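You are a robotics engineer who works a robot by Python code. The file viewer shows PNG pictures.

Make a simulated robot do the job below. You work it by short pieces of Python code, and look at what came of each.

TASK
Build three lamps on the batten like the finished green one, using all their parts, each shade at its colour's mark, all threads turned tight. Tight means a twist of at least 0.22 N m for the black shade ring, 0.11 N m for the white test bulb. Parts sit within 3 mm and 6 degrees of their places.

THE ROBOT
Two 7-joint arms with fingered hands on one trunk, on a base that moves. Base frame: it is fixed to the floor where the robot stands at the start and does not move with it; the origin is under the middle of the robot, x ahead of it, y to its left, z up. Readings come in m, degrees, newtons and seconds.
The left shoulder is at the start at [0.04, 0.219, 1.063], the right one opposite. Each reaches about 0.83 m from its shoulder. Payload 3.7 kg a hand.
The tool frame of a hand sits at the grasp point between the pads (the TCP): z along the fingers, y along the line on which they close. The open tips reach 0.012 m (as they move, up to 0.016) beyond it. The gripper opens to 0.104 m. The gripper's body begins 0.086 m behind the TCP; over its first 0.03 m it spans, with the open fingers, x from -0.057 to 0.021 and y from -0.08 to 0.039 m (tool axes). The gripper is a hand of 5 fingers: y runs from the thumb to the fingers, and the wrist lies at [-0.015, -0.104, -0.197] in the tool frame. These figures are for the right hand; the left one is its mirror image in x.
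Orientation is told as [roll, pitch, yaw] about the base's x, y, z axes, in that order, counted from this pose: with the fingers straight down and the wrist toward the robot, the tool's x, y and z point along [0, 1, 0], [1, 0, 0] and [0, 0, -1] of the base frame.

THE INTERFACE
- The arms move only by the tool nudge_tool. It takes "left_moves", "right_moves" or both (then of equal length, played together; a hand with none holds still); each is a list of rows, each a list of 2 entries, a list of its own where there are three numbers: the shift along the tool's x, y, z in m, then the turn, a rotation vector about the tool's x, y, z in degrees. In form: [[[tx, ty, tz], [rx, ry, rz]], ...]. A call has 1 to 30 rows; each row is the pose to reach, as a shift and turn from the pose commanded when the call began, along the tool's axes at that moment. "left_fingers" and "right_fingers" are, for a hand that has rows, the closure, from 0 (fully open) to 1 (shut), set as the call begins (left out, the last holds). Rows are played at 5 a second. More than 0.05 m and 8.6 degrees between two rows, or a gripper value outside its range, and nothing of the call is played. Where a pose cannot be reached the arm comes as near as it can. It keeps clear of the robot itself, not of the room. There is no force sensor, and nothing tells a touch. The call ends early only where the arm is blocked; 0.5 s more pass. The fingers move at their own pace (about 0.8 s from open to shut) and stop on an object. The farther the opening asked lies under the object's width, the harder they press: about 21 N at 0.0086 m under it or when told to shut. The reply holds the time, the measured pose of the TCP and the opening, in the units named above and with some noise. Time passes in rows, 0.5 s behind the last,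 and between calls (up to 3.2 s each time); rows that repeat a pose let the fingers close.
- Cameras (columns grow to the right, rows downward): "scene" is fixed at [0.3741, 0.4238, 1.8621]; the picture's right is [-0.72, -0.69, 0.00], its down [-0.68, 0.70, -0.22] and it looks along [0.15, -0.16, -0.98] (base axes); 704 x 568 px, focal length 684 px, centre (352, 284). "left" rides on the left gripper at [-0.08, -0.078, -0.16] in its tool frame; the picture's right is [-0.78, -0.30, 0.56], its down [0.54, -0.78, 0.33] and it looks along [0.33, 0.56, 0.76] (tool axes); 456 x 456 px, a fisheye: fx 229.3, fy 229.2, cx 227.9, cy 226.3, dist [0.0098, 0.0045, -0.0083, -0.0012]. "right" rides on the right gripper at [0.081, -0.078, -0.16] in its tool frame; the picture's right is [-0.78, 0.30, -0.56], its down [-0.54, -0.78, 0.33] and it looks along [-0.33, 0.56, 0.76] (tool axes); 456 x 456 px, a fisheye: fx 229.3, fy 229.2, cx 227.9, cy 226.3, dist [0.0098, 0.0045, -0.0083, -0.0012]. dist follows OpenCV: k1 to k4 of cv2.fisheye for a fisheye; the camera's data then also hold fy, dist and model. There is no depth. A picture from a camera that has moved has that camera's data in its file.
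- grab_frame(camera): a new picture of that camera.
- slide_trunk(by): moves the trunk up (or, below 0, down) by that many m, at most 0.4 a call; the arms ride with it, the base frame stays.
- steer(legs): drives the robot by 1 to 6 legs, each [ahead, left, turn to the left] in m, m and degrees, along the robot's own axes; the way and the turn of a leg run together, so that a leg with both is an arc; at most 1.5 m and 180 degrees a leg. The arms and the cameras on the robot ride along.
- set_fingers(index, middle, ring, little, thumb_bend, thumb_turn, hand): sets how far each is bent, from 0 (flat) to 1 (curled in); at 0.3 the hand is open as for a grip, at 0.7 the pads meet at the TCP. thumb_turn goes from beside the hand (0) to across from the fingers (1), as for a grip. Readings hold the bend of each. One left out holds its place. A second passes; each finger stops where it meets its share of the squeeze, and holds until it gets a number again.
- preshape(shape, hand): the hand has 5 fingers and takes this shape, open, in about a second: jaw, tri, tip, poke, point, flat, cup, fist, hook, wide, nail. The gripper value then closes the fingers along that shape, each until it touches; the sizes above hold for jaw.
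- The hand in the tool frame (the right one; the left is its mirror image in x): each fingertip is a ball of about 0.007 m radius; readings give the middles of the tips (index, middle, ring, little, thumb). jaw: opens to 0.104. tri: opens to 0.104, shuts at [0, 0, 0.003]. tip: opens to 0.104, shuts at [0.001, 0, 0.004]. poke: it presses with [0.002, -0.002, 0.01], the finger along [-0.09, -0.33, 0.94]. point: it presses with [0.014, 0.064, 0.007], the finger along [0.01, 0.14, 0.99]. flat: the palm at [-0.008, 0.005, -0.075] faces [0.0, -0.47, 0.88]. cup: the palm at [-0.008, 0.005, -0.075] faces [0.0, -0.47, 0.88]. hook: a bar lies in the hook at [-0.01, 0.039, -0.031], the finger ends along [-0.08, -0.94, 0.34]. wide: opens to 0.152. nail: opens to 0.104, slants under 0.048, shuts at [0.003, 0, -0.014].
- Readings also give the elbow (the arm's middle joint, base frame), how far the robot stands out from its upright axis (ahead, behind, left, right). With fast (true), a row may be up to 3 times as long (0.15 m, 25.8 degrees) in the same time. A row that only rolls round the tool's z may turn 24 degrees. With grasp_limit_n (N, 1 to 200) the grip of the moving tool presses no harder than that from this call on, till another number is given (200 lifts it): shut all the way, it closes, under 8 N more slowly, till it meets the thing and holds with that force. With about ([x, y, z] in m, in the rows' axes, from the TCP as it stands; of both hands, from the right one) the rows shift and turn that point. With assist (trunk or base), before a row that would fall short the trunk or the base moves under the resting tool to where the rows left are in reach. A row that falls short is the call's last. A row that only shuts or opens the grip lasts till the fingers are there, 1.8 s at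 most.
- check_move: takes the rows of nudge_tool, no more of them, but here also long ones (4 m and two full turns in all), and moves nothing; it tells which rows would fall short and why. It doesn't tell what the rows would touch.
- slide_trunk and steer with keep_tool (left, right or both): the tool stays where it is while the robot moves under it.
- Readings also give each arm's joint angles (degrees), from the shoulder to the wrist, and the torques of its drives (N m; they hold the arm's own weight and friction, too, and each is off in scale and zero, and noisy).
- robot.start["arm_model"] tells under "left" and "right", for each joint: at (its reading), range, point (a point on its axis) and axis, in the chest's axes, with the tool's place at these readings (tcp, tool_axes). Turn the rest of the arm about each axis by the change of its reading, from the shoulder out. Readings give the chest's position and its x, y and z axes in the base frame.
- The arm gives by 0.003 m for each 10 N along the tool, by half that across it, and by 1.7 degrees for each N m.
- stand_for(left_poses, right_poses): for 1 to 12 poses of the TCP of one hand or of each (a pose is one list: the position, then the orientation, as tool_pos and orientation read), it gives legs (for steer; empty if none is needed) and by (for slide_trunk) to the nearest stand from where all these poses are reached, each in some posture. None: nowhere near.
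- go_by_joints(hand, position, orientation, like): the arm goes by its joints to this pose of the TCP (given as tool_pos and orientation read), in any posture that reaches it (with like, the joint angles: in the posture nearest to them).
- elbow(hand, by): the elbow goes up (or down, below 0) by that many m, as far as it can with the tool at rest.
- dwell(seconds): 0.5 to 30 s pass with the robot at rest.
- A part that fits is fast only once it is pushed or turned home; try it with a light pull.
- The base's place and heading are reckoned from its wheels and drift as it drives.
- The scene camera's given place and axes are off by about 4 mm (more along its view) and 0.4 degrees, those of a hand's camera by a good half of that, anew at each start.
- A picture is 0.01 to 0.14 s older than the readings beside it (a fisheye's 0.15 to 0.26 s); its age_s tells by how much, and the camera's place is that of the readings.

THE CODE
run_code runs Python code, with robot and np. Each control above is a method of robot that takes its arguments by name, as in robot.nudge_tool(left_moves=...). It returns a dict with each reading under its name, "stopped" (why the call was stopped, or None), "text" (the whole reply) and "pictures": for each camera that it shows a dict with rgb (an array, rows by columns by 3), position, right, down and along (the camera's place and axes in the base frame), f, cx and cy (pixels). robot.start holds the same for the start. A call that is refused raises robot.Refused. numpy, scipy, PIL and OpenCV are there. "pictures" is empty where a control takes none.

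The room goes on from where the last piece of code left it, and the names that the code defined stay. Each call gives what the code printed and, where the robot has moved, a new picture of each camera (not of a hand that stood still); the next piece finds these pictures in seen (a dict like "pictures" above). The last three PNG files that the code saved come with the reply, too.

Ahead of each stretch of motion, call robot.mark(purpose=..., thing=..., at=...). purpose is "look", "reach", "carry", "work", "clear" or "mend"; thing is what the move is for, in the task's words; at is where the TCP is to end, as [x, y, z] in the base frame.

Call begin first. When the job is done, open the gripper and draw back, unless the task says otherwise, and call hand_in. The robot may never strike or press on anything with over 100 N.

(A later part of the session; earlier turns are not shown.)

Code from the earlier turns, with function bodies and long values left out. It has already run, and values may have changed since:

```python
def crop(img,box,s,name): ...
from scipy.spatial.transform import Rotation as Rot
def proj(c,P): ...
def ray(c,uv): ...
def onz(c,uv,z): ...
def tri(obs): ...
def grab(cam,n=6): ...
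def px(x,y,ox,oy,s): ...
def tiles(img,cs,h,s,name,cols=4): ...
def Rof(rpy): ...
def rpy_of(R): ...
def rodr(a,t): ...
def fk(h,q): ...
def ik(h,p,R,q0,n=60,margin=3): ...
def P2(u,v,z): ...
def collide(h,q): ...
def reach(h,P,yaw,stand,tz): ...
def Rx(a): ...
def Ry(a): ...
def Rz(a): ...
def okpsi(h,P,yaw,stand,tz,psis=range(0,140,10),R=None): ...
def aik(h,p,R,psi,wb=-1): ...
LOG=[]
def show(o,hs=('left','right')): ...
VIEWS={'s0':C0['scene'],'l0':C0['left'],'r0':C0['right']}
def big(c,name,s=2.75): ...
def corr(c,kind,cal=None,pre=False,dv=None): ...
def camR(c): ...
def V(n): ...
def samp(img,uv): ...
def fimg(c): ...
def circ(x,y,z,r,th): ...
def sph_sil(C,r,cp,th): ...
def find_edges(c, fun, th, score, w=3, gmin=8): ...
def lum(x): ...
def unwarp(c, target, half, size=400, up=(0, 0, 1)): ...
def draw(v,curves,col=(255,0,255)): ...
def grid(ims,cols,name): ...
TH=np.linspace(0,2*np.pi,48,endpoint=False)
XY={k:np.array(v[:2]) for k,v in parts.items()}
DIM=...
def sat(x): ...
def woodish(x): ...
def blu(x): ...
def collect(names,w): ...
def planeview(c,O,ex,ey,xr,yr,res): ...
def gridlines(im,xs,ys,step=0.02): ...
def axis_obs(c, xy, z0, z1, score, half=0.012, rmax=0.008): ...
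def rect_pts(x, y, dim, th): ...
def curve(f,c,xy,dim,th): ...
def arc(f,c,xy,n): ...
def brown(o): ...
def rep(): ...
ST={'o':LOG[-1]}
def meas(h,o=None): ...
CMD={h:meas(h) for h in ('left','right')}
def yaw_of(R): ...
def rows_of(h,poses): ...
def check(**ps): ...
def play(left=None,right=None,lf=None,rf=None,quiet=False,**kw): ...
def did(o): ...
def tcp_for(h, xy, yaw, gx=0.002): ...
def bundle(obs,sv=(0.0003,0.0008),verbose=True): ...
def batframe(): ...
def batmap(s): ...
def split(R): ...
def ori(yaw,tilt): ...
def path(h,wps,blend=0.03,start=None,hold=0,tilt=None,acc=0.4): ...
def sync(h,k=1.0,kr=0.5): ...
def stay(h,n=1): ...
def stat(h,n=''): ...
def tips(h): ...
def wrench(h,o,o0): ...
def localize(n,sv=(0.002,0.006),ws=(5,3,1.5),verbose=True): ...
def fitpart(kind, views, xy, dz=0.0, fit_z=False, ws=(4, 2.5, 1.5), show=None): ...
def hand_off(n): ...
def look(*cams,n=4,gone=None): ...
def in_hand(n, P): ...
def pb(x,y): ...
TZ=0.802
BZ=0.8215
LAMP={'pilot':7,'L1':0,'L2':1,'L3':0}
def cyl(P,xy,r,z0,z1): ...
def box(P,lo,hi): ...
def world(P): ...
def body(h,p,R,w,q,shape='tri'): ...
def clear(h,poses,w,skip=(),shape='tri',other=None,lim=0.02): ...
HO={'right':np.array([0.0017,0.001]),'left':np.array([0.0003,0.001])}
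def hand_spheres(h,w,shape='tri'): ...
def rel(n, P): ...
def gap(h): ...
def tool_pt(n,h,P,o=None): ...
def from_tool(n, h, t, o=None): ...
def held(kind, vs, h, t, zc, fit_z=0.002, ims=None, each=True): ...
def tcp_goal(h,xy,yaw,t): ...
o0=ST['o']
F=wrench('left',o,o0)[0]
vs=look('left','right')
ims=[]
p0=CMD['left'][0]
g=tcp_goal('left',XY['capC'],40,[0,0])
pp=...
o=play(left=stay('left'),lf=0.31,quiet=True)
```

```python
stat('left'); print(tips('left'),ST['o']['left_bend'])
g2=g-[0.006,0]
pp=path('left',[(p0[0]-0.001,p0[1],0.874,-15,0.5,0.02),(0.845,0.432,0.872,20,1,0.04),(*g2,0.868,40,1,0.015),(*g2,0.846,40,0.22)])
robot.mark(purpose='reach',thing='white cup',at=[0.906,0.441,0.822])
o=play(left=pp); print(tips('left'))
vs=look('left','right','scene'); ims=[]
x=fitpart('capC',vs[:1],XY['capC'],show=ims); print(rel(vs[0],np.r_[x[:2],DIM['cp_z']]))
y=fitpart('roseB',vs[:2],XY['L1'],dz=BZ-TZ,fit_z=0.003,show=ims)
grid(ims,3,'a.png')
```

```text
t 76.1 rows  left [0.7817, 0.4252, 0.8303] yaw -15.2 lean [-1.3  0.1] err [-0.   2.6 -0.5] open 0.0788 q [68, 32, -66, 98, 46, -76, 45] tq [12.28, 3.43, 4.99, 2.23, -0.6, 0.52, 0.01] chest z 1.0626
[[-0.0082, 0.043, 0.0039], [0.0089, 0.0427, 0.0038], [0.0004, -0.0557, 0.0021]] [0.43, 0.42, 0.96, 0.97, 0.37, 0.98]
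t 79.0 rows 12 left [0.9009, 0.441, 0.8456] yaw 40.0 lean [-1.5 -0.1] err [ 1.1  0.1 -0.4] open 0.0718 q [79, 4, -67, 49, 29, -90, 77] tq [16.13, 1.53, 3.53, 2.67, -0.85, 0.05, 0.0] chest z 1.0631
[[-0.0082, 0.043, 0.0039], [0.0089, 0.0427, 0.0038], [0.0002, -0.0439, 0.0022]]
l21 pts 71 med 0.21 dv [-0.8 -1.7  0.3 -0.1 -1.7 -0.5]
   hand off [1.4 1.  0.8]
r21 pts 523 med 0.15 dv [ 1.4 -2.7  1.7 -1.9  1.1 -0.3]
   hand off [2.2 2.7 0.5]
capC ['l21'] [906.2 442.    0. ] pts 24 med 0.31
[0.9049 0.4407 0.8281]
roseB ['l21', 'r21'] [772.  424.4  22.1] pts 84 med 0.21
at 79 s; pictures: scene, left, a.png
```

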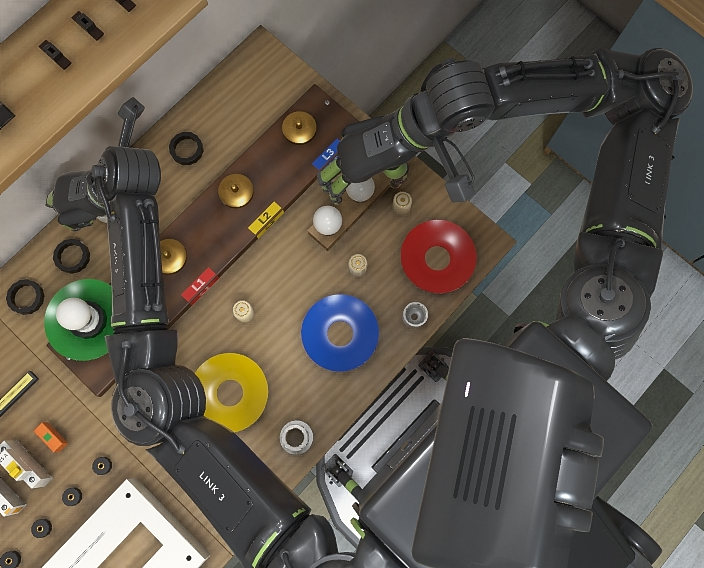

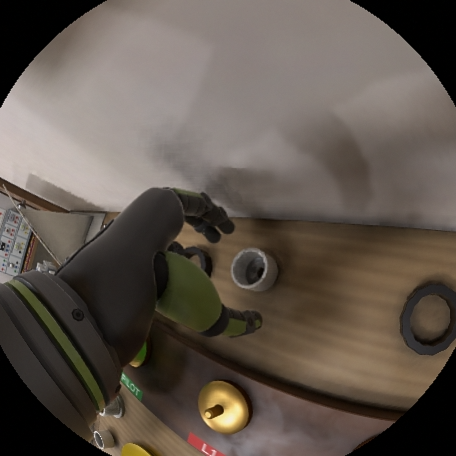

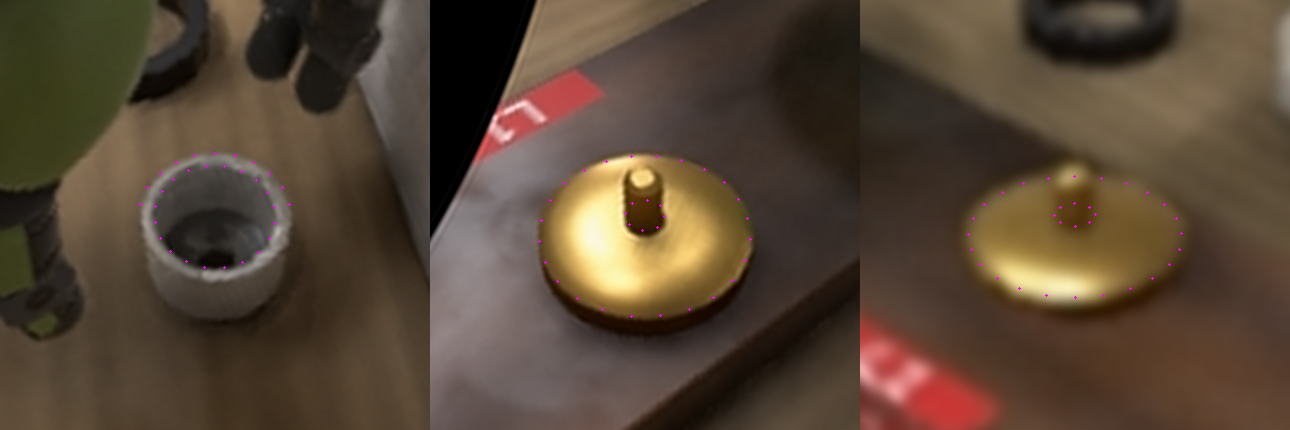

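```python
o0=ST['o']; g=np.array([0.9045,0.4407])-(meas('left')[0]-CMD['left'][0])[:2]*0.7
o=play(left=path('left',[(*g,0.836,40,0.15,0.004),(*g,0.8225,40,0.15)]),lf=0.4); print(tips('left'))
if abs(o['left_tool_pos'][2]-0.8225)<0.0025:
    o=play(left=stay('left'),lf=1,grasp_limit_n=20); print(tips('left'),gap('left'))
    vs=look('left'); ims=[]; x=fitpart('capC',vs,XY['capC'],show=ims); T=tool_pt(vs[0],'left',np.r_[x[:2],DIM['cp_z']]); print(T); grid(ims,1,'a.png')
```

```text
t 80.5 rows 5 left [0.9037, 0.4412, 0.8243] yaw 39.8 lean [-1.5 -0.2] err [-0.   0.5  1.8] open 0.0629 q [77, 3, -68, 46, 28, -87, 78] tq [15.63, 1.38, 3.17, 2.74, -0.95, -0.05, 0.03] chest z 1.0631
[[-0.0091, 0.0379, 0.0044], [0.0088, 0.0381, 0.0039], [-0.001, -0.0394, 0.0027]]
t 82.2 rows 1 left [0.9041, 0.4411, 0.8239] yaw 39.8 lean [-1.5 -0.1] err [0.4 0.4 1.4] open 0.0304 q [77, 3, -68, 46, 28, -87, 78] tq [15.55, 0.69, 3.29, 2.44, -0.89, 0.02, -0.01] chest z 1.0631
[[-0.009, 0.0221, 0.0038], [0.0093, 0.0191, 0.0029], [-0.0004, -0.0242, 0.0032]] (np.float64(0.0448), np.float64(-0.0017999999999999995))
l22 pts 27 med 0.13 dv [-0.4 -0.5  0.7  0.5 -1.9 -0.8]
   hand off [ 0.5  0.8 -0.1]
capC ['l22'] [903.3 438.9   0. ] pts 8 med 0.25
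[-0.0017 -0.0029 -0.0051]
at 82 s; pictures: scene, left, a.png
```

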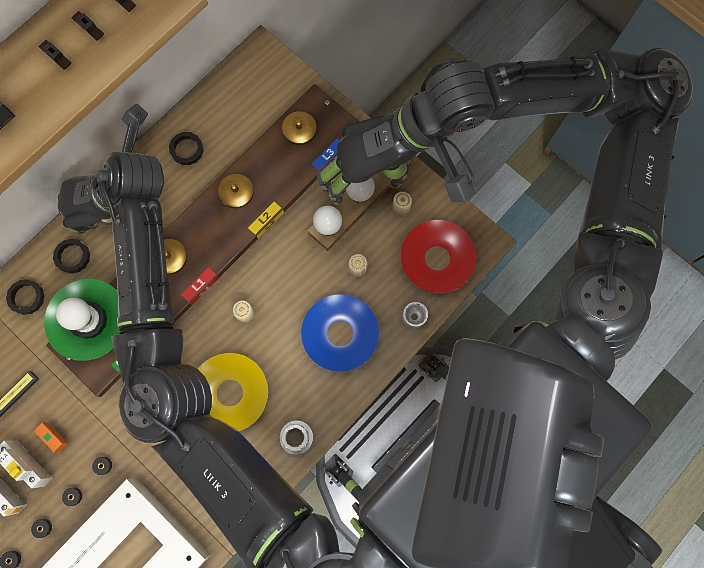

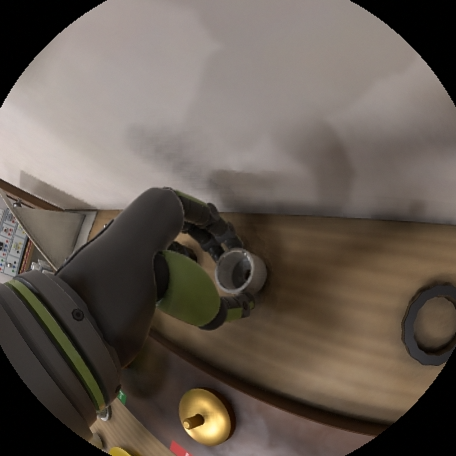

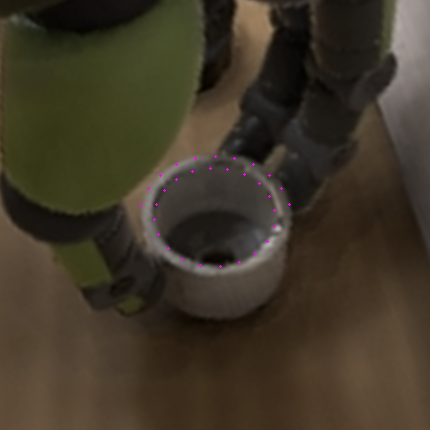

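```python
MOVED=['roseA','roseB','roseC','capC']
# general fit of a round part: place of its foot and its tilt
def notgreen(x): return ~((x[:,1]>x[:,0]+4)&(x[:,1]>x[:,2]+18))
wh=lambda x:x[...,2]*0.8+x[...,1]*0.2
def lt(i,o,d=12): return (wh(i)>wh(o)+d)&notgreen(i)&notgreen(o)&(sat(i)<0.3)
MODEL={'cap':[('c',0.0272,0.0195,'far',wh,lt),('c',0.0272,0.0154,'all',lambda x:-wh(x),lambda i,o:(sat(i)<0.3)&notgreen(i)&notgreen(o)),('side',0.004,0.025,0.0195,wh,lt),('c',0.0008,0.0192,'near',wh,lt)],
 'ins':[('c',0.033,0.0140,'far',wh,lambda i,o:(wh(i)>wh(o)+12)&notgreen(o)),('side',0.004,0.030,0.0142,wh,lambda i,o:(wh(i)>wh(o)+12)&notgreen(o)),('c',0.0008,0.0138,'near',wh,lambda i,o:(wh(i)>wh(o)+12)&notgreen(o)),('c',0.033,0.0035,'all',lambda x:-x[...,2],lambda i,o:notgreen(o)&(lum(o)>70))],
 'shell':[('c',0.0328,0.019,'far',wh,lt),('c',0.0328,0.0133,'all',lambda x:-wh(x),lambda i,o:notgreen(i)&notgreen(o)&(sat(o)<0.3)),('side',0.018,0.030,0.019,wh,lambda i,o:lt(i,o,30)),('c',0.0005,0.0249,'near',wh,lt)]}
def pose5(x): return Rot.from_rotvec([x[3],x[4],0]).as_matrix()
def mcurve(f,c,x,th):
    R=pose5(x); cp=R.T@(np.asarray(c['position'])-x[:3]); a=np.arctan2(-cp[1],-cp[0])
    if f[0]=='c':
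        t=th+a+(np.pi if f[3]=='near' else 0); P=circ(0,0,f[1],f[2],t)
    elif f[0]=='sph': P=sph_sil(np.array([0,0,f[1]]),f[2],cp,th)
    else:
        b=np.arccos(min(0.99,f[3]/np.hypot(cp[0],cp[1]))); s=np.sign(np.cos(th)); t=a+np.pi+s*b
        P=np.stack([f[3]*np.cos(t),f[3]*np.sin(t),(f[1]+f[2])/2+(f[2]-f[1])/2*np.sin(th)],-1)
    return x[:3]+P@R.T
def marc(f):
    if f[0]=='side': u=np.arcsin(np.linspace(-0.9,0.9,10)); return np.r_[u,np.pi+u]
    if f[0]=='sph': return np.linspace(-1.9,1.9,40)
    n=int(np.clip(f[2]*2400,12,80))
    return np.linspace(0,2*np.pi,n,endpoint=False) if f[3]=='all' else np.linspace(-1.45,1.45,n//2)
def fit5(kind,views,x0,sz=0.001,st=0.02,ws=(4,2.5,1.5,1.2),ims=None,quiet=False,half=0.045):
    x=np.array(x0,float); mu=x.copy(); sig=np.array([0.02,0.02,sz,st,st]); fs=MODEL[kind]
    for w in ws:
        ob=[]
        for n in views:
            c=V(n); c['_f']=fimg(VIEWS[n]); sc_=c['f']/np.linalg.norm(x[:3]-c['position'])
            for f in fs:
                th=marc(f); ww=min(w*max(0.5,min(1,sc_/1100)),max(1.0,(f[3] if f[0]=='side' else f[2])*sc_*0.45))
                e,nn,ok,ci,co=find_edges(c,lambda t:mcurve(f,c,x,t),th,f[4],w=ww,gmin=3); ok&=f[5](ci,co)
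                if ok.sum()>=3: ob.append((n,c,f,th[ok],e[ok],nn[ok]))
        def res(x): return np.concatenate([((proj(c,mcurve(f,c,x,th))-e)*nn).sum(1) for n,c,f,th,e,nn in ob])
        for it in range(6):
            r=res(x); J=np.stack([(res(x+1e-5*np.eye(5)[i])-r)/1e-5 for i in range(5)],1); wt=1/(1+(r/(0.3*w))**2)/0.7**2
            H=J.T@(J*wt[:,None])+np.diag(1/sig**2); x=x-np.linalg.solve(H,J.T@(r*wt)+(x-mu)/sig**2)
    r=res(x); s=np.sqrt(np.diag(np.linalg.inv(H)))
    if not quiet: print(kind,views,'foot',(x[:3]*1000).round(1),'tilt',np.degrees(x[3:]).round(1),'sd',(s[:3]*1000).round(1),np.degrees(s[3:]).round(1),'pts',len(r),'med',np.median(np.abs(r)).round(2))
    if ims is not None:
        for n in views:
            c=V(n); v=unwarp(c,x[:3]+[0,0,np.mean([f[1] for f in fs])],half,430); im=draw(v,[mcurve(f,c,x,marc(f)) for f in fs])
            ims.append(im)
    return x
robot.mark(purpose='carry',thing='white cup',at=[0.774,0.424,0.854])
p0=CMD['left'][0]; g=tcp_goal('left',XY['L1'],-15,[-0.0017,-0.0025])-[0.0005,0.001]
pp=path('left',[(p0[0],p0[1],0.866,40,0.4,0.02),(0.84,0.432,0.886,15,0.9),(*g,0.889,-15,0.9,0.008),(*g,0.876,-15,0.12)],acc=0.35); clear('left',pp,0.035)
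o=play(left=pp); o=did(robot.dwell(seconds=0.5)); stat('left'); print(gap('left'))
vs=look('left','right','scene'); ims=[]
P=from_tool(vs[0],'left',[-0.0017,-0.0025,0.0219]); print(P)
x=fit5('cap',vs[:2],[*P,0,0],ims=ims); fit5('cap',vs[:1],x,st=0.005,sz=0.0003); print('stud',XY['L1'])
grid(ims,3,'a.png')
```

```text
left 14 rows; near: {'wall': (18, 0, 6)} ik 0.0 q [70, 32, -62, 100, 49, -82, 44]
t 85.4 rows 14 left [0.7739, 0.4256, 0.8752] yaw -15.0 lean [-1.3  0. ] err [-0.4  2.  -0.8] open 0.027 q [72, 32, -64, 100, 50, -81, 45] tq [12.57, 3.04, 5.31, 1.9, -0.59, 0.48, 0.06] chest z 1.062
t 86.0 rows  left [0.7739, 0.4257, 0.8755] yaw -14.9 lean [-1.3 -0. ] err [-0.4  2.1 -0.5] open 0.027 q [72, 32, -64, 100, 50, -81, 45] tq [13.24, 2.34, 5.42, 1.63, -0.57, 0.49, 0.01] chest z 1.0621
(np.float64(0.041499999999999995), np.float64(-0.001950000000000002))
l23 pts 108 med 0.19 dv [-1.4 -0.7  0.3 -3.1  2.4 -1.6]
   hand off [1.3 0.4 0.8]
r23 pts 498 med 0.14 dv [ 1.5 -2.1  1.5 -1.   1.2 -0.1]
   hand off [2.1 2.1 0.4]
[0.7721 0.425  0.854 ]
cap ['l23', 'r23'] foot [774.1 425.2 853. ] tilt [0.8 0.1] sd [0.5 0.3 0.5] [0.8 0.9] pts 89 med 0.32
cap ['l23'] foot [773.8 425.  852.9] tilt [0.9 0.1] sd [0.3 0.2 0.3] [0.3 0.3] pts 59 med 0.21
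stud [0.7722 0.4246]
at 86 s; pictures: scene, left, a.png
```

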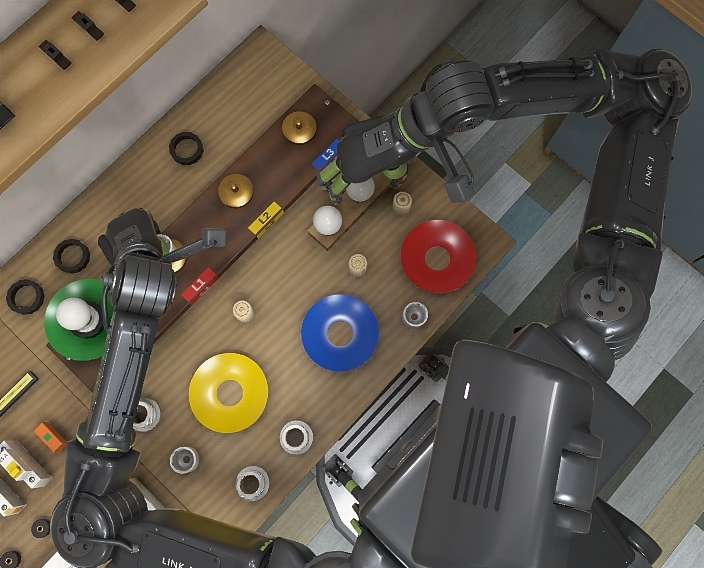

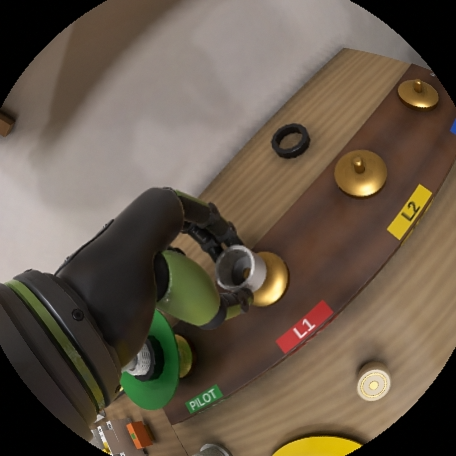

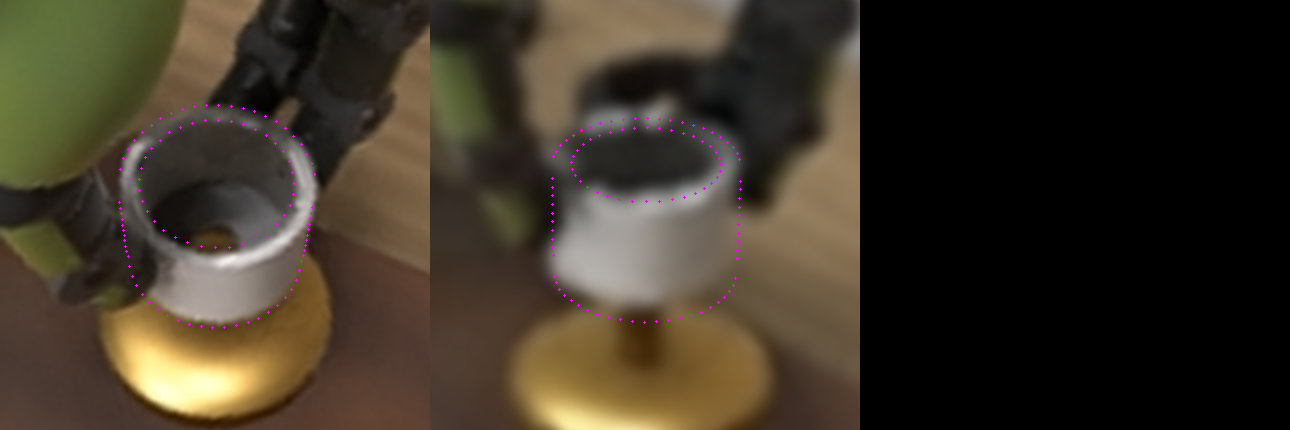

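```python
ims=[]
for k,ns in (('capB',['r2','r18','l2']),('capA',['r18','r1']),('capC',['l21','r5','r12'])):
    for n in ns:
        c=V(n); v=unwarp(c,np.r_[XY[k],0.815],0.03,320); xx=np.r_[XY[k],TZ,0,0]
        ims.append(draw(v,[mcurve(f,c,xx,marc(f)) for f in MODEL['cap']]+[mcurve(('c',0.005,0.0195,'near'),c,xx,marc(MODEL['cap'][3]))]))
grid(ims,4,'b.png')
MODEL['cap'][3]=('c',0.0035,0.0192,'near',wh,lt); MODEL['cap'][2]=('side',0.008,0.025,0.0195,wh,lt)
ims=[]; x=fit5('cap',vs[:2],[*P,0,0],ims=ims); fit5('cap',vs[:1],[*P,0,0],st=0.005,sz=0.0003)
y=fitpart('roseB',vs[:2],XY['L1'],dz=BZ-TZ+0.001,show=ims)
grid(ims,2,'a.png')
```

```text
cap ['l23', 'r23'] foot [773.7 424.9 853.3] tilt [0.3 0.4] sd [0.4 0.3 0.5] [0.8 0.9] pts 100 med 0.24
cap ['l23'] foot [773.5 424.6 853.8] tilt [ 0. -0.] sd [0.2 0.2 0.3] [0.3 0.3] pts 69 med 0.29
roseB ['l23', 'r23'] [772.7 424.5  20.5] pts 74 med 0.29
at 86 s; pictures: b.png, a.png
```

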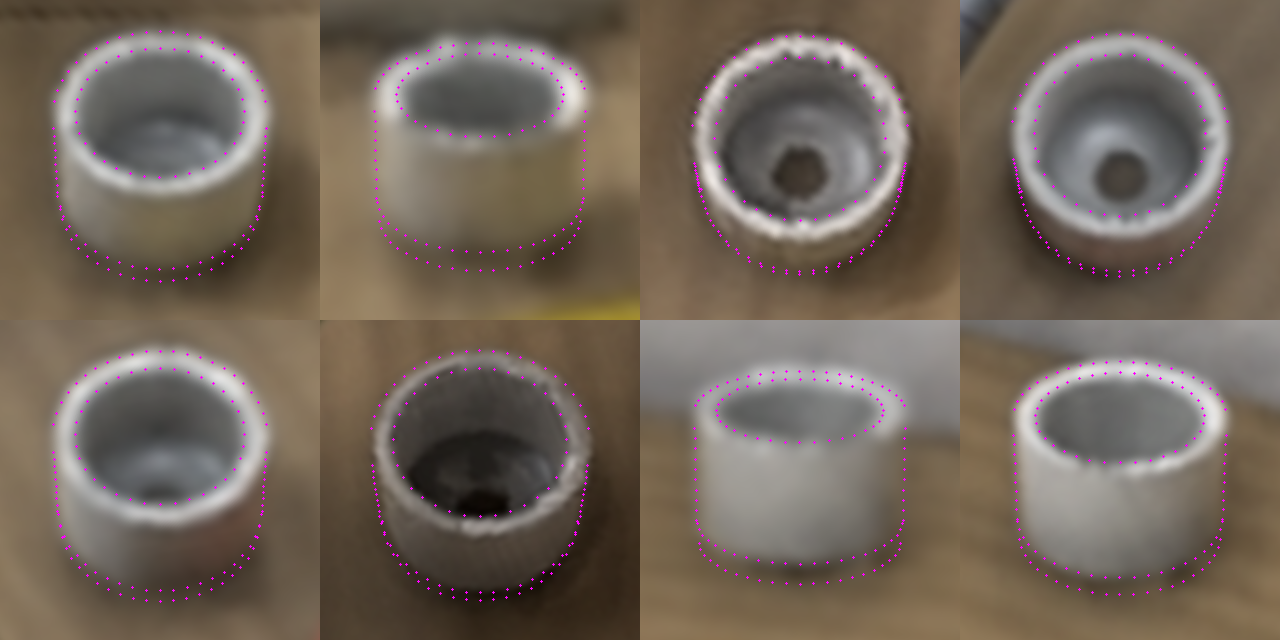

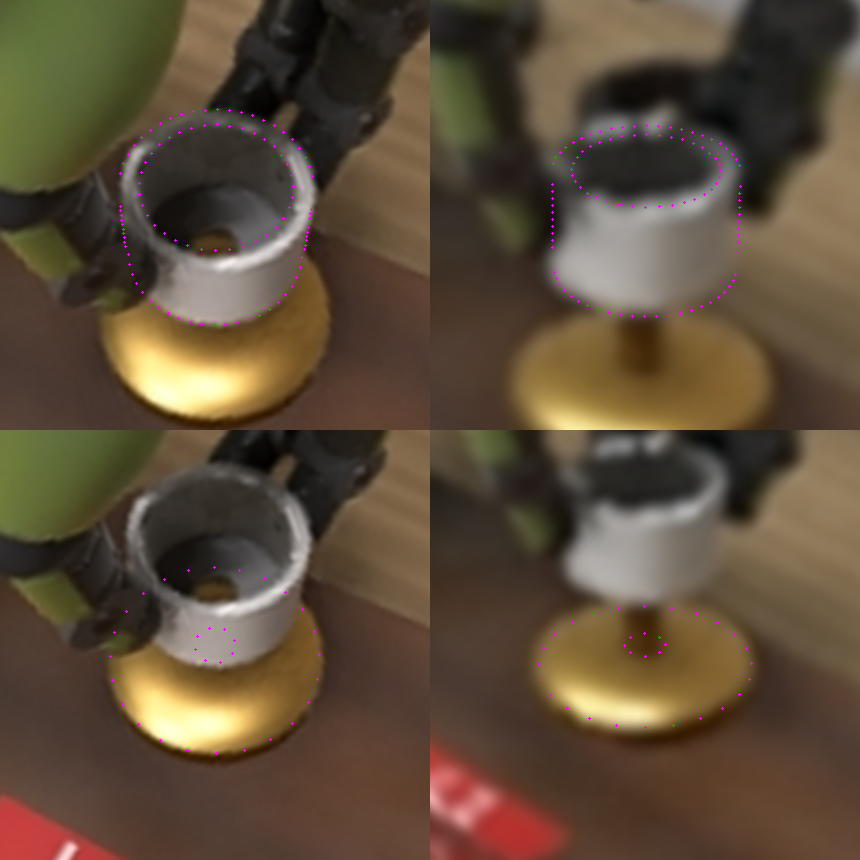

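```python
MODEL['cap'][3]=('c',0.005,0.0193,'near',wh,lt)
def push(h,xy,z,speed=0.09,o0=None,hold=0,zc=None):
    yaw=split(CMD[h][1])[0]; p0=CMD[h][0]; wp=[(*xy,z,yaw,speed)]
    if np.linalg.norm(p0[:2]-xy)>0.0003: wp=[(*xy,p0[2]-0.002 if zc is None else zc,yaw,speed,0.0015)]+wp
    o=play(**{h:path(h,wp,hold=hold)},quiet=True); F=wrench(h,o,o0 or LOG[-2])[0]; y,t=split(meas(h)[1])
    print('  t',o['time'],'at',o[h+'_tool_pos'],'err',((meas(h)[0]-CMD[h][0])*1000).round(1),'lean',t[:2].round(1),'F',F.round(1),'gap',np.round(gap(h),4),'tipz',np.array(tips(h))[:,2])
    return (meas(h)[0]-CMD[h][0])[2],F
o0=ST['o']; g=CMD['left'][0][:2]+[-0.0009,0.0]
e,F=push('left',g,0.864,o0=o0)
if e<0.002: e,F=push('left',g,0.8535,o0=o0,hold=1)
vs=look('left','right'); ims=[]
P=from_tool(vs[0],'left',[-0.0017,-0.0015,0.0219]); x=fit5('cap',vs[:2],[*P,0,0],sz=0.003,ims=ims); print(P)
grid(ims,2,'a.png')
```

```text
t 87.2 at [0.7744, 0.4248, 0.8638] err [ 1.   1.2 -0.2] lean [-1.3 -0.1] F [-0.8  1.1  1.4] gap [ 0.0415 -0.002 ] tipz [0.0044 0.0032 0.0031]
  t 88.1 at [0.7729, 0.4262, 0.8542] err [-0.5  2.6  0.7] lean [-1.4 -0. ] F [ 3.5 -0.9  1.7] gap [ 0.0431 -0.0021] tipz [0.004  0.0032 0.0034]
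l24 pts 96 med 0.25 dv [-2.1 -1.1 -0.  -4.9  4.8  2.9]
   hand off [1.7 0.6 1.6]
r24 pts 475 med 0.14 dv [ 1.6 -2.   1.7 -0.9  1.   0.1]
   hand off [2.3 2.  0.3]
cap ['l24', 'r24'] foot [772.4 424.3 834.7] tilt [-0.4  0.5] sd [0.4 0.3 0.6] [0.9 1. ] pts 90 med 0.22
[0.7719 0.4256 0.8333]
at 88 s; pictures: scene, left, a.png
```

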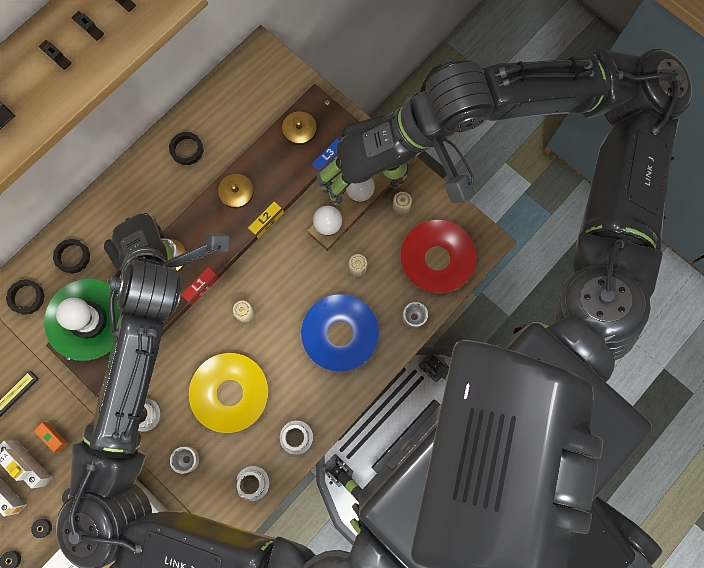

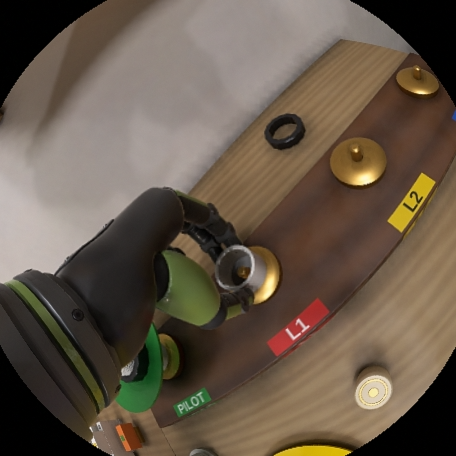

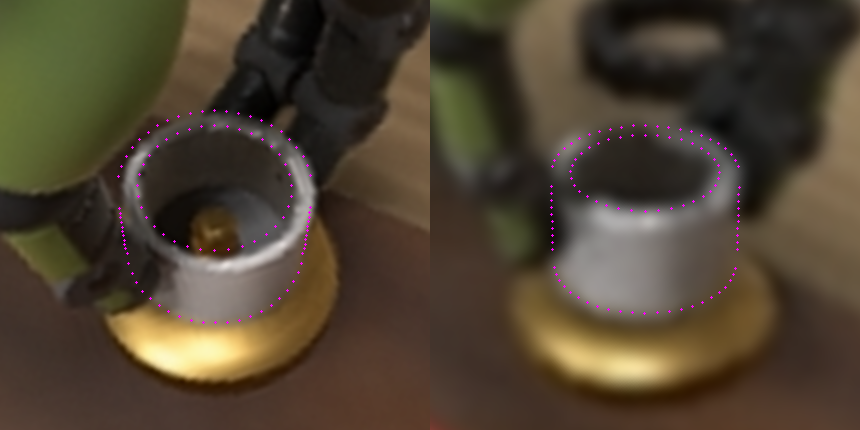

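```python
robot.mark(purpose='work',thing='white cup',at=[0.773,0.425,0.852])
g=CMD['left'][0][:2]+[0,-0.0005]
e,F=push('left',g,0.8465,o0=o0,hold=2,speed=0.07)
vs=look('left','right'); ims=[]
P=from_tool(vs[0],'left',[-0.0017,-0.0015,0.0219]); x=fit5('cap',vs[:2],[*P,0,0],sz=0.003,ims=ims); print(P)
grid(ims,2,'a.png')
```

```text
t 89.2 at [0.775, 0.4251, 0.8523] err [1.6 2.  5.8] lean [-1.8 -0.2] F [0.6 1.9 7.8] gap [ 0.043  -0.0022] tipz [0.0037 0.0032 0.0034]
l25 pts 96 med 0.21 dv [-1.2 -1.1  0.4 -2.8  3.3  1.5]
   hand off [1.5 0.1 0.8]
r25 pts 495 med 0.14 dv [-0.4 -1.9  0.6 -1.2  0.6 -0.6]
   hand off [0.1 2.1 0. ]
cap ['l25', 'r25'] foot [772.9 424.6 832.5] tilt [-0.3  0.7] sd [0.4 0.3 0.5] [0.8 0.9] pts 98 med 0.21
[0.7745 0.4237 0.8308]
at 89 s; pictures: scene, a.png
```

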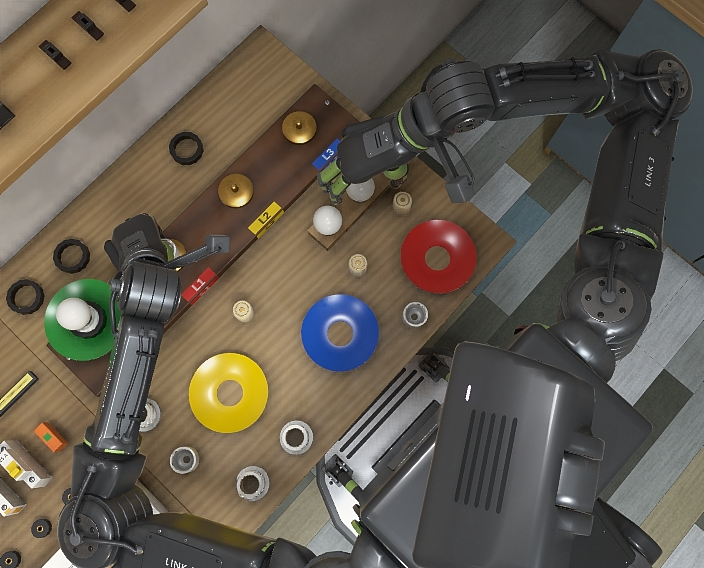

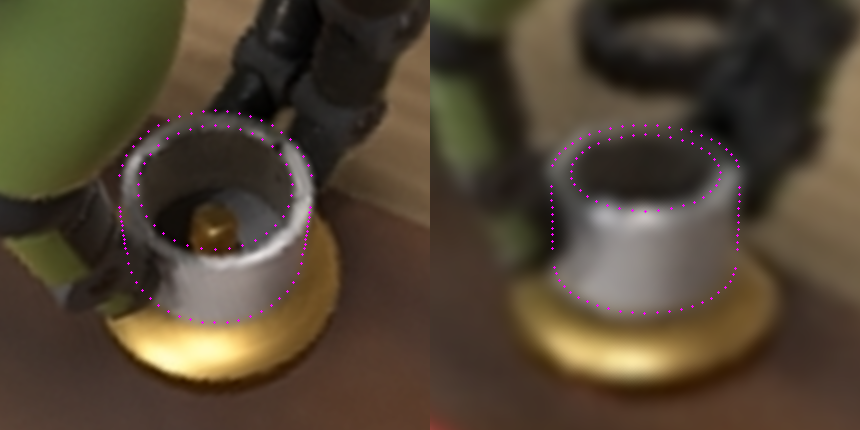

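```python
e,F=push('left',g,0.858,o0=o0,hold=2,speed=0.08)
vs=look('left','right'); ims=[]
P=from_tool(vs[0],'left',[-0.0017,-0.0015,0.0205]); x=fit5('cap',vs[:2],[*P,0,0],sz=0.003,ims=ims); print(P)
grid(ims,2,'a.png')
```

```text
t 90.5 at [0.7729, 0.425, 0.8576] err [-0.5  1.9 -0.4] lean [-1.3  0. ] F [ 1.4  2.6 -0.3] gap [ 0.043  -0.0018] tipz [0.0043 0.0032 0.0031]
l26 pts 96 med 0.23 dv [-0.8 -0.8  0.8 -3.9  4.3  0. ]
   hand off [1.4 0.1 0.1]
r26 pts 483 med 0.13 dv [ 1.1 -1.7  0.5  0.5  0.3 -0.4]
   hand off [1.2 1.5 0.9]
cap ['l26', 'r26'] foot [772.6 424.1 835.6] tilt [-0.1  0.5] sd [0.4 0.3 0.5] [0.9 0.9] pts 116 med 0.3
[0.7718 0.4237 0.8366]
at 91 s; pictures: scene, left, a.png
```

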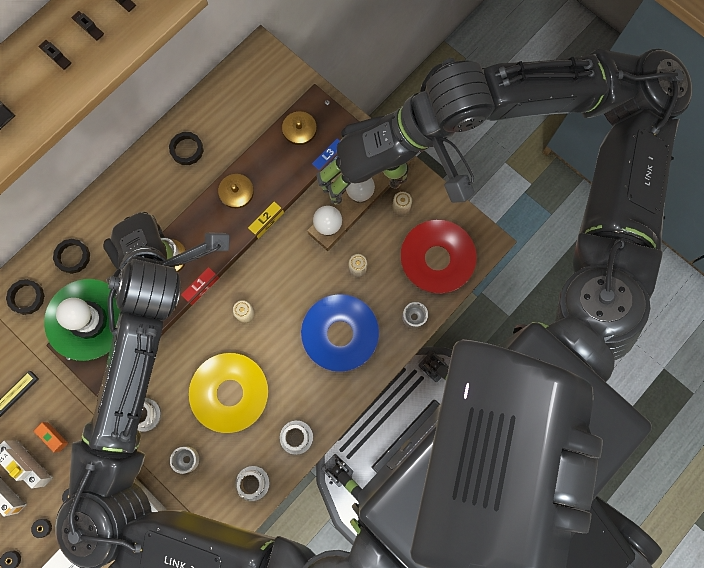

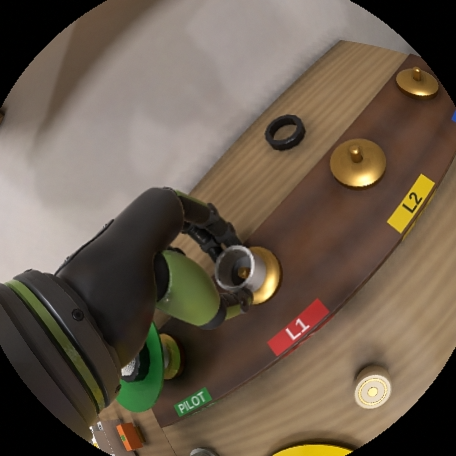

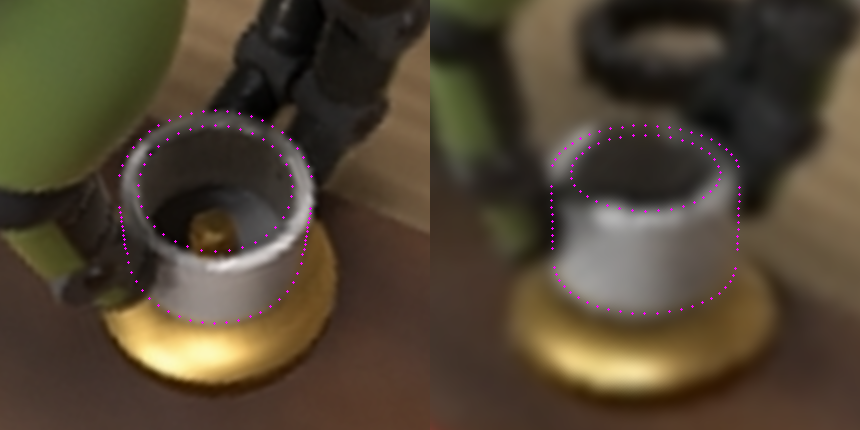

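```python
g=CMD['left'][0][:2].copy()
o=play(left=path('left',[(*g,0.871,-15,0.2)]),quiet=True,grasp_limit_n=30)
o1=ST['o']; stat('left')
e,F=push('left',g,0.840,o0=o0,hold=2,speed=0.12)
vs=look('left','right'); ims=[]
P=from_tool(vs[0],'left',[-0.0017,-0.0015,0.0205]); x=fit5('cap',vs[:2],[*P,0,0],sz=0.003,ims=ims); print(P)
grid(ims,2,'a.png')
```

```text
t 91.5 rows  left [0.7727, 0.4243, 0.8713] yaw -15.0 lean [-1.3  0. ] err [-0.7  1.2  0.3] open 0.0258 q [71, 32, -63, 100, 49, -81, 45] tq [12.85, 1.99, 5.26, 1.57, -0.54, 0.57, -0.04] chest z 1.0614
  t 93.3 at [0.7743, 0.425, 0.8516] err [ 0.9  1.9 11.6] lean [-2.2 -0.2] F [-0.8  4.  13.8] gap [ 0.0422 -0.0023] tipz [0.0038 0.0032 0.0017]
l27 pts 95 med 0.22 dv [-1.  -2.   1.1 -3.8  4.2 -0.5]
   hand off [ 2.4 -0.6  0.4]
r27 pts 472 med 0.15 dv [ 0.1 -1.2  0.9 -0.3  1.8  0.4]
   hand off [ 0.6  1.4 -0.2]
cap ['l27', 'r27'] foot [773.  424.4 832.6] tilt [-0.2  0.5] sd [0.4 0.3 0.5] [0.8 0.9] pts 109 med 0.23
[0.7745 0.4228 0.8309]
at 93 s; pictures: scene, left, a.png
```

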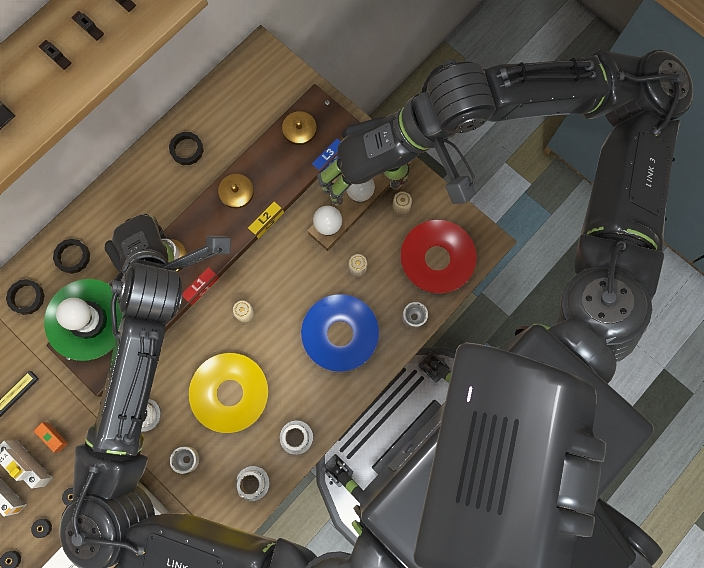

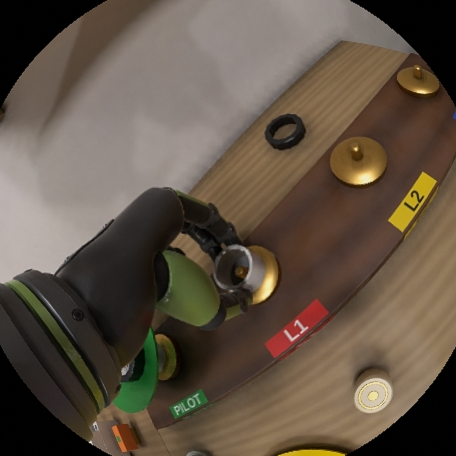

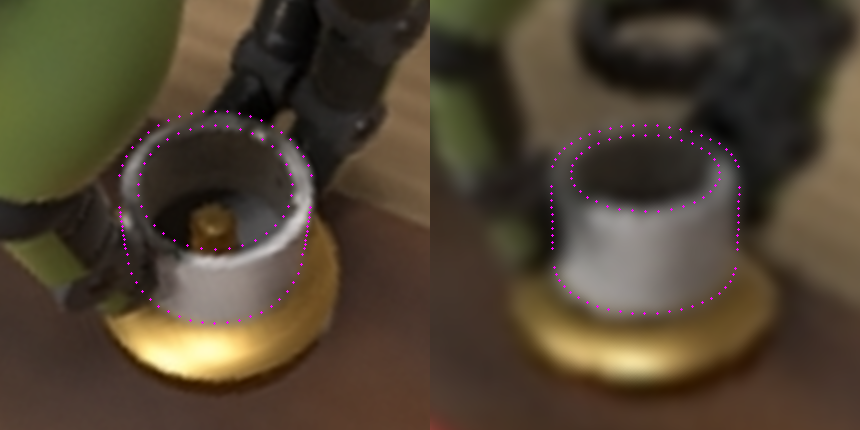

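```python
e,F=push('left',g,0.8565,o0=o1,hold=1,speed=0.12)
o=did(robot.dwell(seconds=0.5)); stat('left'); print(wrench('left',o,o1)[0])
vs=look('left','right'); ims=[]
P=from_tool(vs[0],'left',[-0.0017,-0.0015,0.0205]); x=fit5('cap',vs[:2],[*P,0,0],sz=0.003,ims=ims); print(P)
grid(ims,2,'a.png')
```

```text
t 94.6 at [0.7747, 0.4258, 0.8573] err [1.3 2.7 0.8] lean [-1.4 -0. ] F [ 2.9  1.9 -0.6] gap [ 0.0422 -0.0022] tipz [0.0039 0.0032 0.0019]
t 95.1 rows  left [0.7746, 0.4257, 0.8573] yaw -14.9 lean [-1.5 -0. ] err [1.2 2.6 0.8] open 0.0274 q [70, 32, -65, 100, 48, -79, 46] tq [12.61, 1.38, 5.15, 2.4, -0.09, 0.58, 0.07] chest z 1.0603
[ 3.0015  0.4679 -0.3564]
l28 pts 96 med 0.25 dv [-0.7 -1.5  0.5 -2.1  3.9  0.3]
   hand off [ 1.6 -0.5  0.5]
r28 pts 488 med 0.13 dv [ 0.6 -1.9  1.7 -0.4  2.  -0.4]
   hand off [ 1.5  2.1 -0.3]
cap ['l28', 'r28'] foot [772.3 423.8 835.8] tilt [-0.   0.8] sd [0.4 0.4 0.5] [0.9 0.9] pts 107 med 0.26
[0.7741 0.4235 0.8368]
at 95 s; pictures: scene, left, a.png
```

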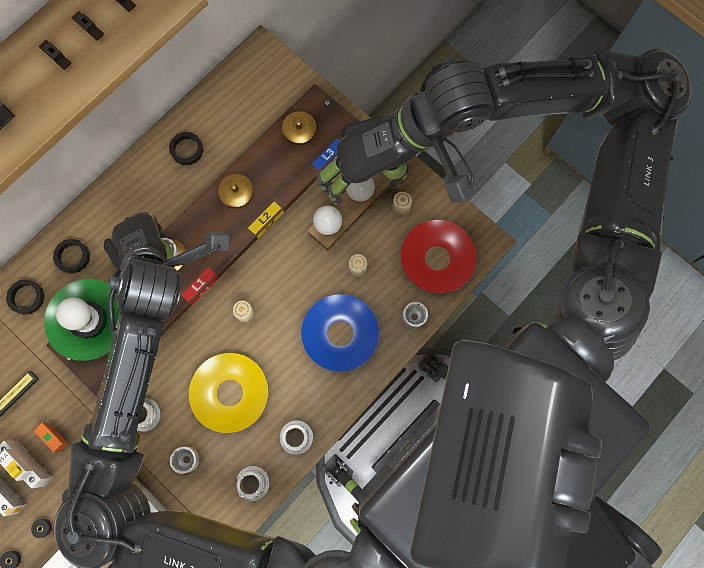

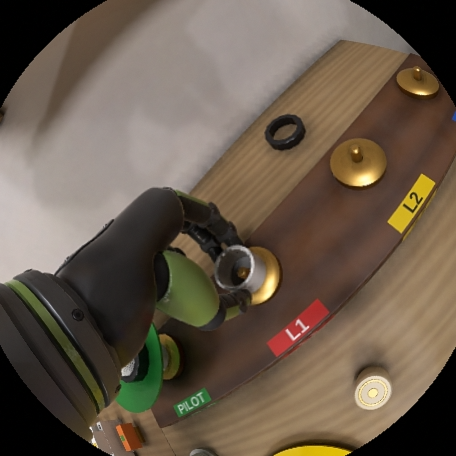

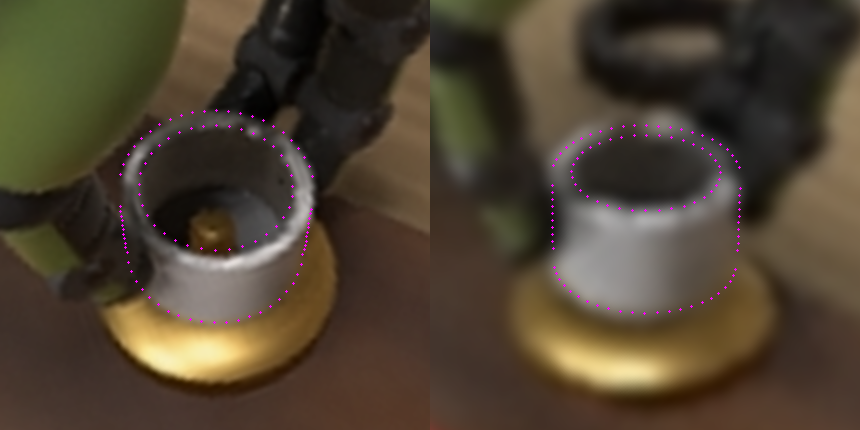

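```python
robot.mark(purpose='carry',thing='white cup',at=[0.773,0.424,0.853])
g=CMD['left'][0][:2]+[-0.0003,-0.0003]
o=play(left=[(np.r_[g,0.8545],CMD['left'][1]),(np.r_[g,0.8525],CMD['left'][1])],quiet=True)
robot.mark(purpose='clear',thing='white cup',at=[0.773,0.424,0.89])
o=play(left=stay('left'),lf=0.42); print(tips('left'))
LAMP['L1']=2
robot.mark(purpose='reach',thing='cream insert',at=[0.627,0.403,0.834])
g2=tcp_goal('left',XY['insA'],-15,[0,0])-[0.001,0.001]
pp=path('left',[(*g,0.888,-15,0.5,0.02),(*g2,0.886,-15,1,0.025),(*g2,0.853,-15,0.2)],hold=1); clear('left',pp,0.06)
o=play(left=pp)
vs=look('left','right','scene'); ims=[]
x=fit5('ins',vs[:1],[*XY['insA'],TZ,0,0],sz=0.0002,st=0.002,ims=ims); print(rel(vs[0],x[:3]+[0,0,0.03]))
y=fit5('cap',vs,[*XY['L1'],0.8325,0,0],sz=0.002,st=0.01,ims=ims)
grid(ims,2,'a.png')
```

```text
t 97.3 rows 1 left [0.7735, 0.4242, 0.8528] yaw -15.0 lean [-1.3 -0.1] err [0.4 1.4 0.3] open 0.0602 q [70, 32, -65, 100, 48, -79, 46] tq [13.19, 2.94, 5.37, 1.8, -0.57, 0.47, -0.02] chest z 1.0603
[[-0.0091, 0.0367, 0.0038], [0.0079, 0.0373, 0.0029], [-0.0008, -0.0382, 0.0034]]
left 10 rows; near: {'L1': (10, 0, 19)} ik 0.0 q [66, 36, -68, 132, 43, -95, 67]
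t 99.7 rows 10 left [0.6251, 0.4032, 0.8527] yaw -14.9 lean [-1.3 -0. ] err [-0.5  1.6 -0.3] open 0.0602 q [65, 36, -67, 132, 43, -96, 67] tq [9.96, 1.92, 4.62, 1.26, -0.74, 0.23, -0.02] chest z 1.0624
l29 pts 290 med 0.12 dv [-0.8 -0.7 -0.9  0.1 -0.7 -0.6]
   hand off [ 0.2 -0.1  1.4]
r29 pts 455 med 0.13 dv [ 0.5 -2.1  1.8 -1.   2.1 -0.9]
   hand off [ 1.4  2.4 -0.3]
ins ['l29'] foot [627.6 403.9 802. ] tilt [0. 0.] sd [0.2 0.2 0.2] [0.1 0.1] pts 46 med 0.35
[0.6272 0.4039 0.8306]
cap ['l29', 'r29', 's29'] foot [770.8 423.8 834.5] tilt [-0.  -0.1] sd [0.3 0.3 0.4] [0.5 0.5] pts 142 med 0.17
at 100 s; pictures: scene, left, a.png
```

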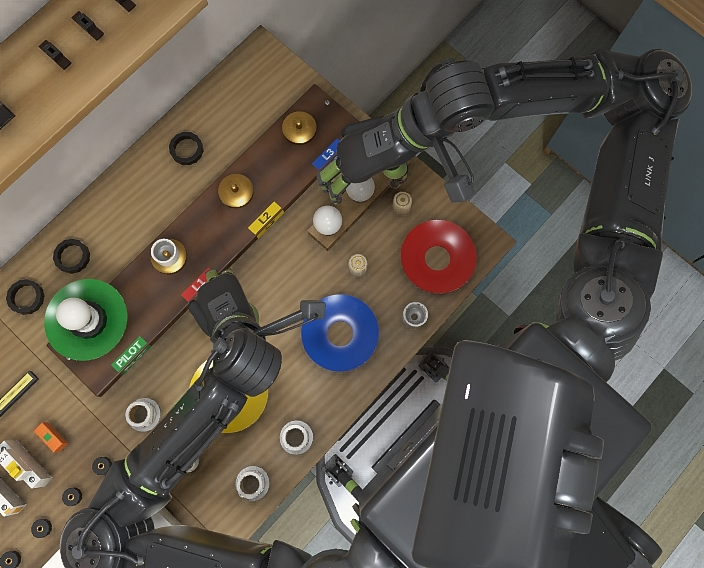

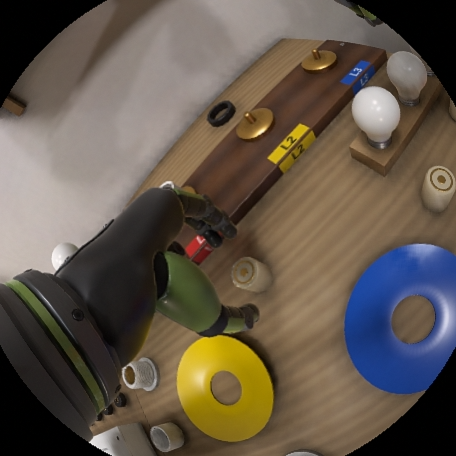

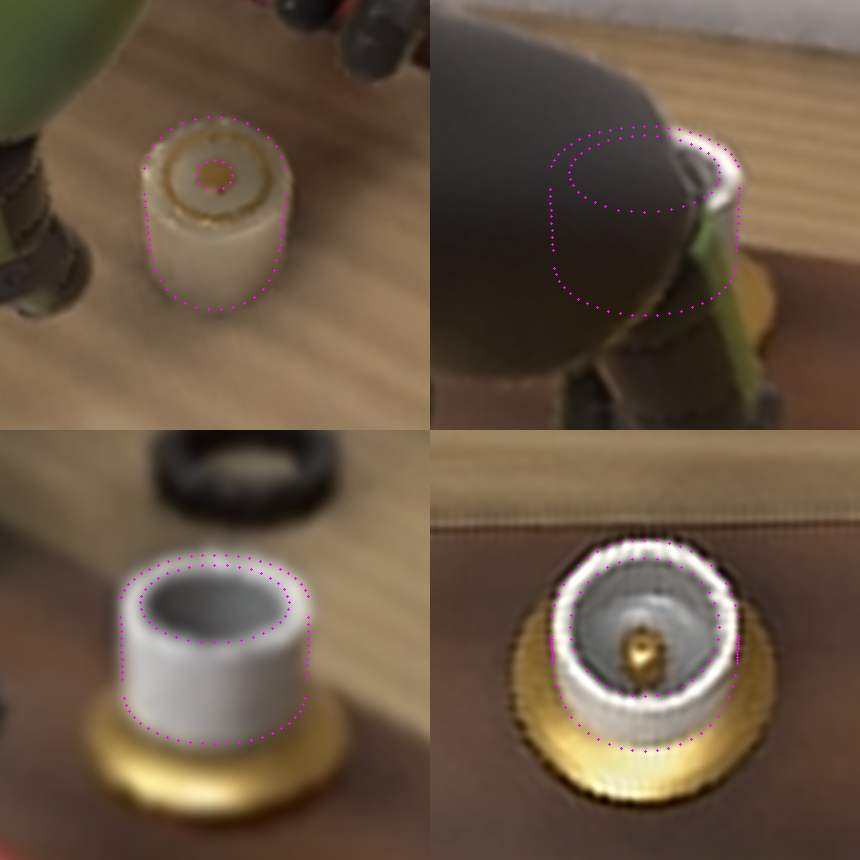

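```python
def err(h): return meas(h)[0]-CMD[h][0]
g=np.array([0.6272,0.4039])-err('left')[:2]*0.8
o=play(left=path('left',[(*g,0.848,-15,0.14,0.003),(*g,0.8335,-15,0.14)]),lf=0.52); print(tips('left'))
o=play(left=stay('left'),lf=1,grasp_limit_n=20); print(tips('left'),gap('left'))
vs=look('left'); ims=[]; x=fit5('ins',vs,[*XY['insA'],TZ,0,0],sz=0.0003,st=0.02,ims=ims); T=tool_pt(vs[0],'left',x[:3]); print(T); grid(ims,1,'a.png')
```

```text
t 100.8 rows 4 left [0.6281, 0.4039, 0.8318] yaw -15.0 lean [-1.3  0. ] err [ 0.5  1.3 -1.7] open 0.0498 q [63, 36, -69, 131, 40, -93, 66] tq [10.08, 3.64, 4.51, 1.63, -0.84, 0.28, 0.01] chest z 1.0624
[[-0.008, 0.0336, 0.0031], [0.0099, 0.0315, 0.0044], [0.0004, -0.0329, 0.0035]]
t 102.5 rows 1 left [0.628, 0.4039, 0.8319] yaw -15.0 lean [-1.3  0. ] err [ 0.4  1.3 -1.6] open 0.0214 q [63, 36, -69, 131, 40, -93, 66] tq [9.81, 2.84, 4.79, 1.83, -0.85, 0.25, 0.01] chest z 1.0624
[[-0.0086, 0.0175, 0.003], [0.0089, 0.0146, 0.0033], [0.0005, -0.0202, 0.0036]] (np.float64(0.036250000000000004), np.float64(-0.0020749999999999987))
l30 pts 247 med 0.1 dv [-0.6 -0.8  0.2  0.9 -0.1 -1.1]
   hand off [ 0.9 -0.1  0.5]
ins ['l30'] foot [626.6 403.3 802. ] tilt [-0.2 -0.4] sd [0.5 0.4 0.3] [0.9 1.1] pts 23 med 0.17
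[-0.001  -0.003   0.0304]
at 102 s; pictures: scene, left, a.png
```

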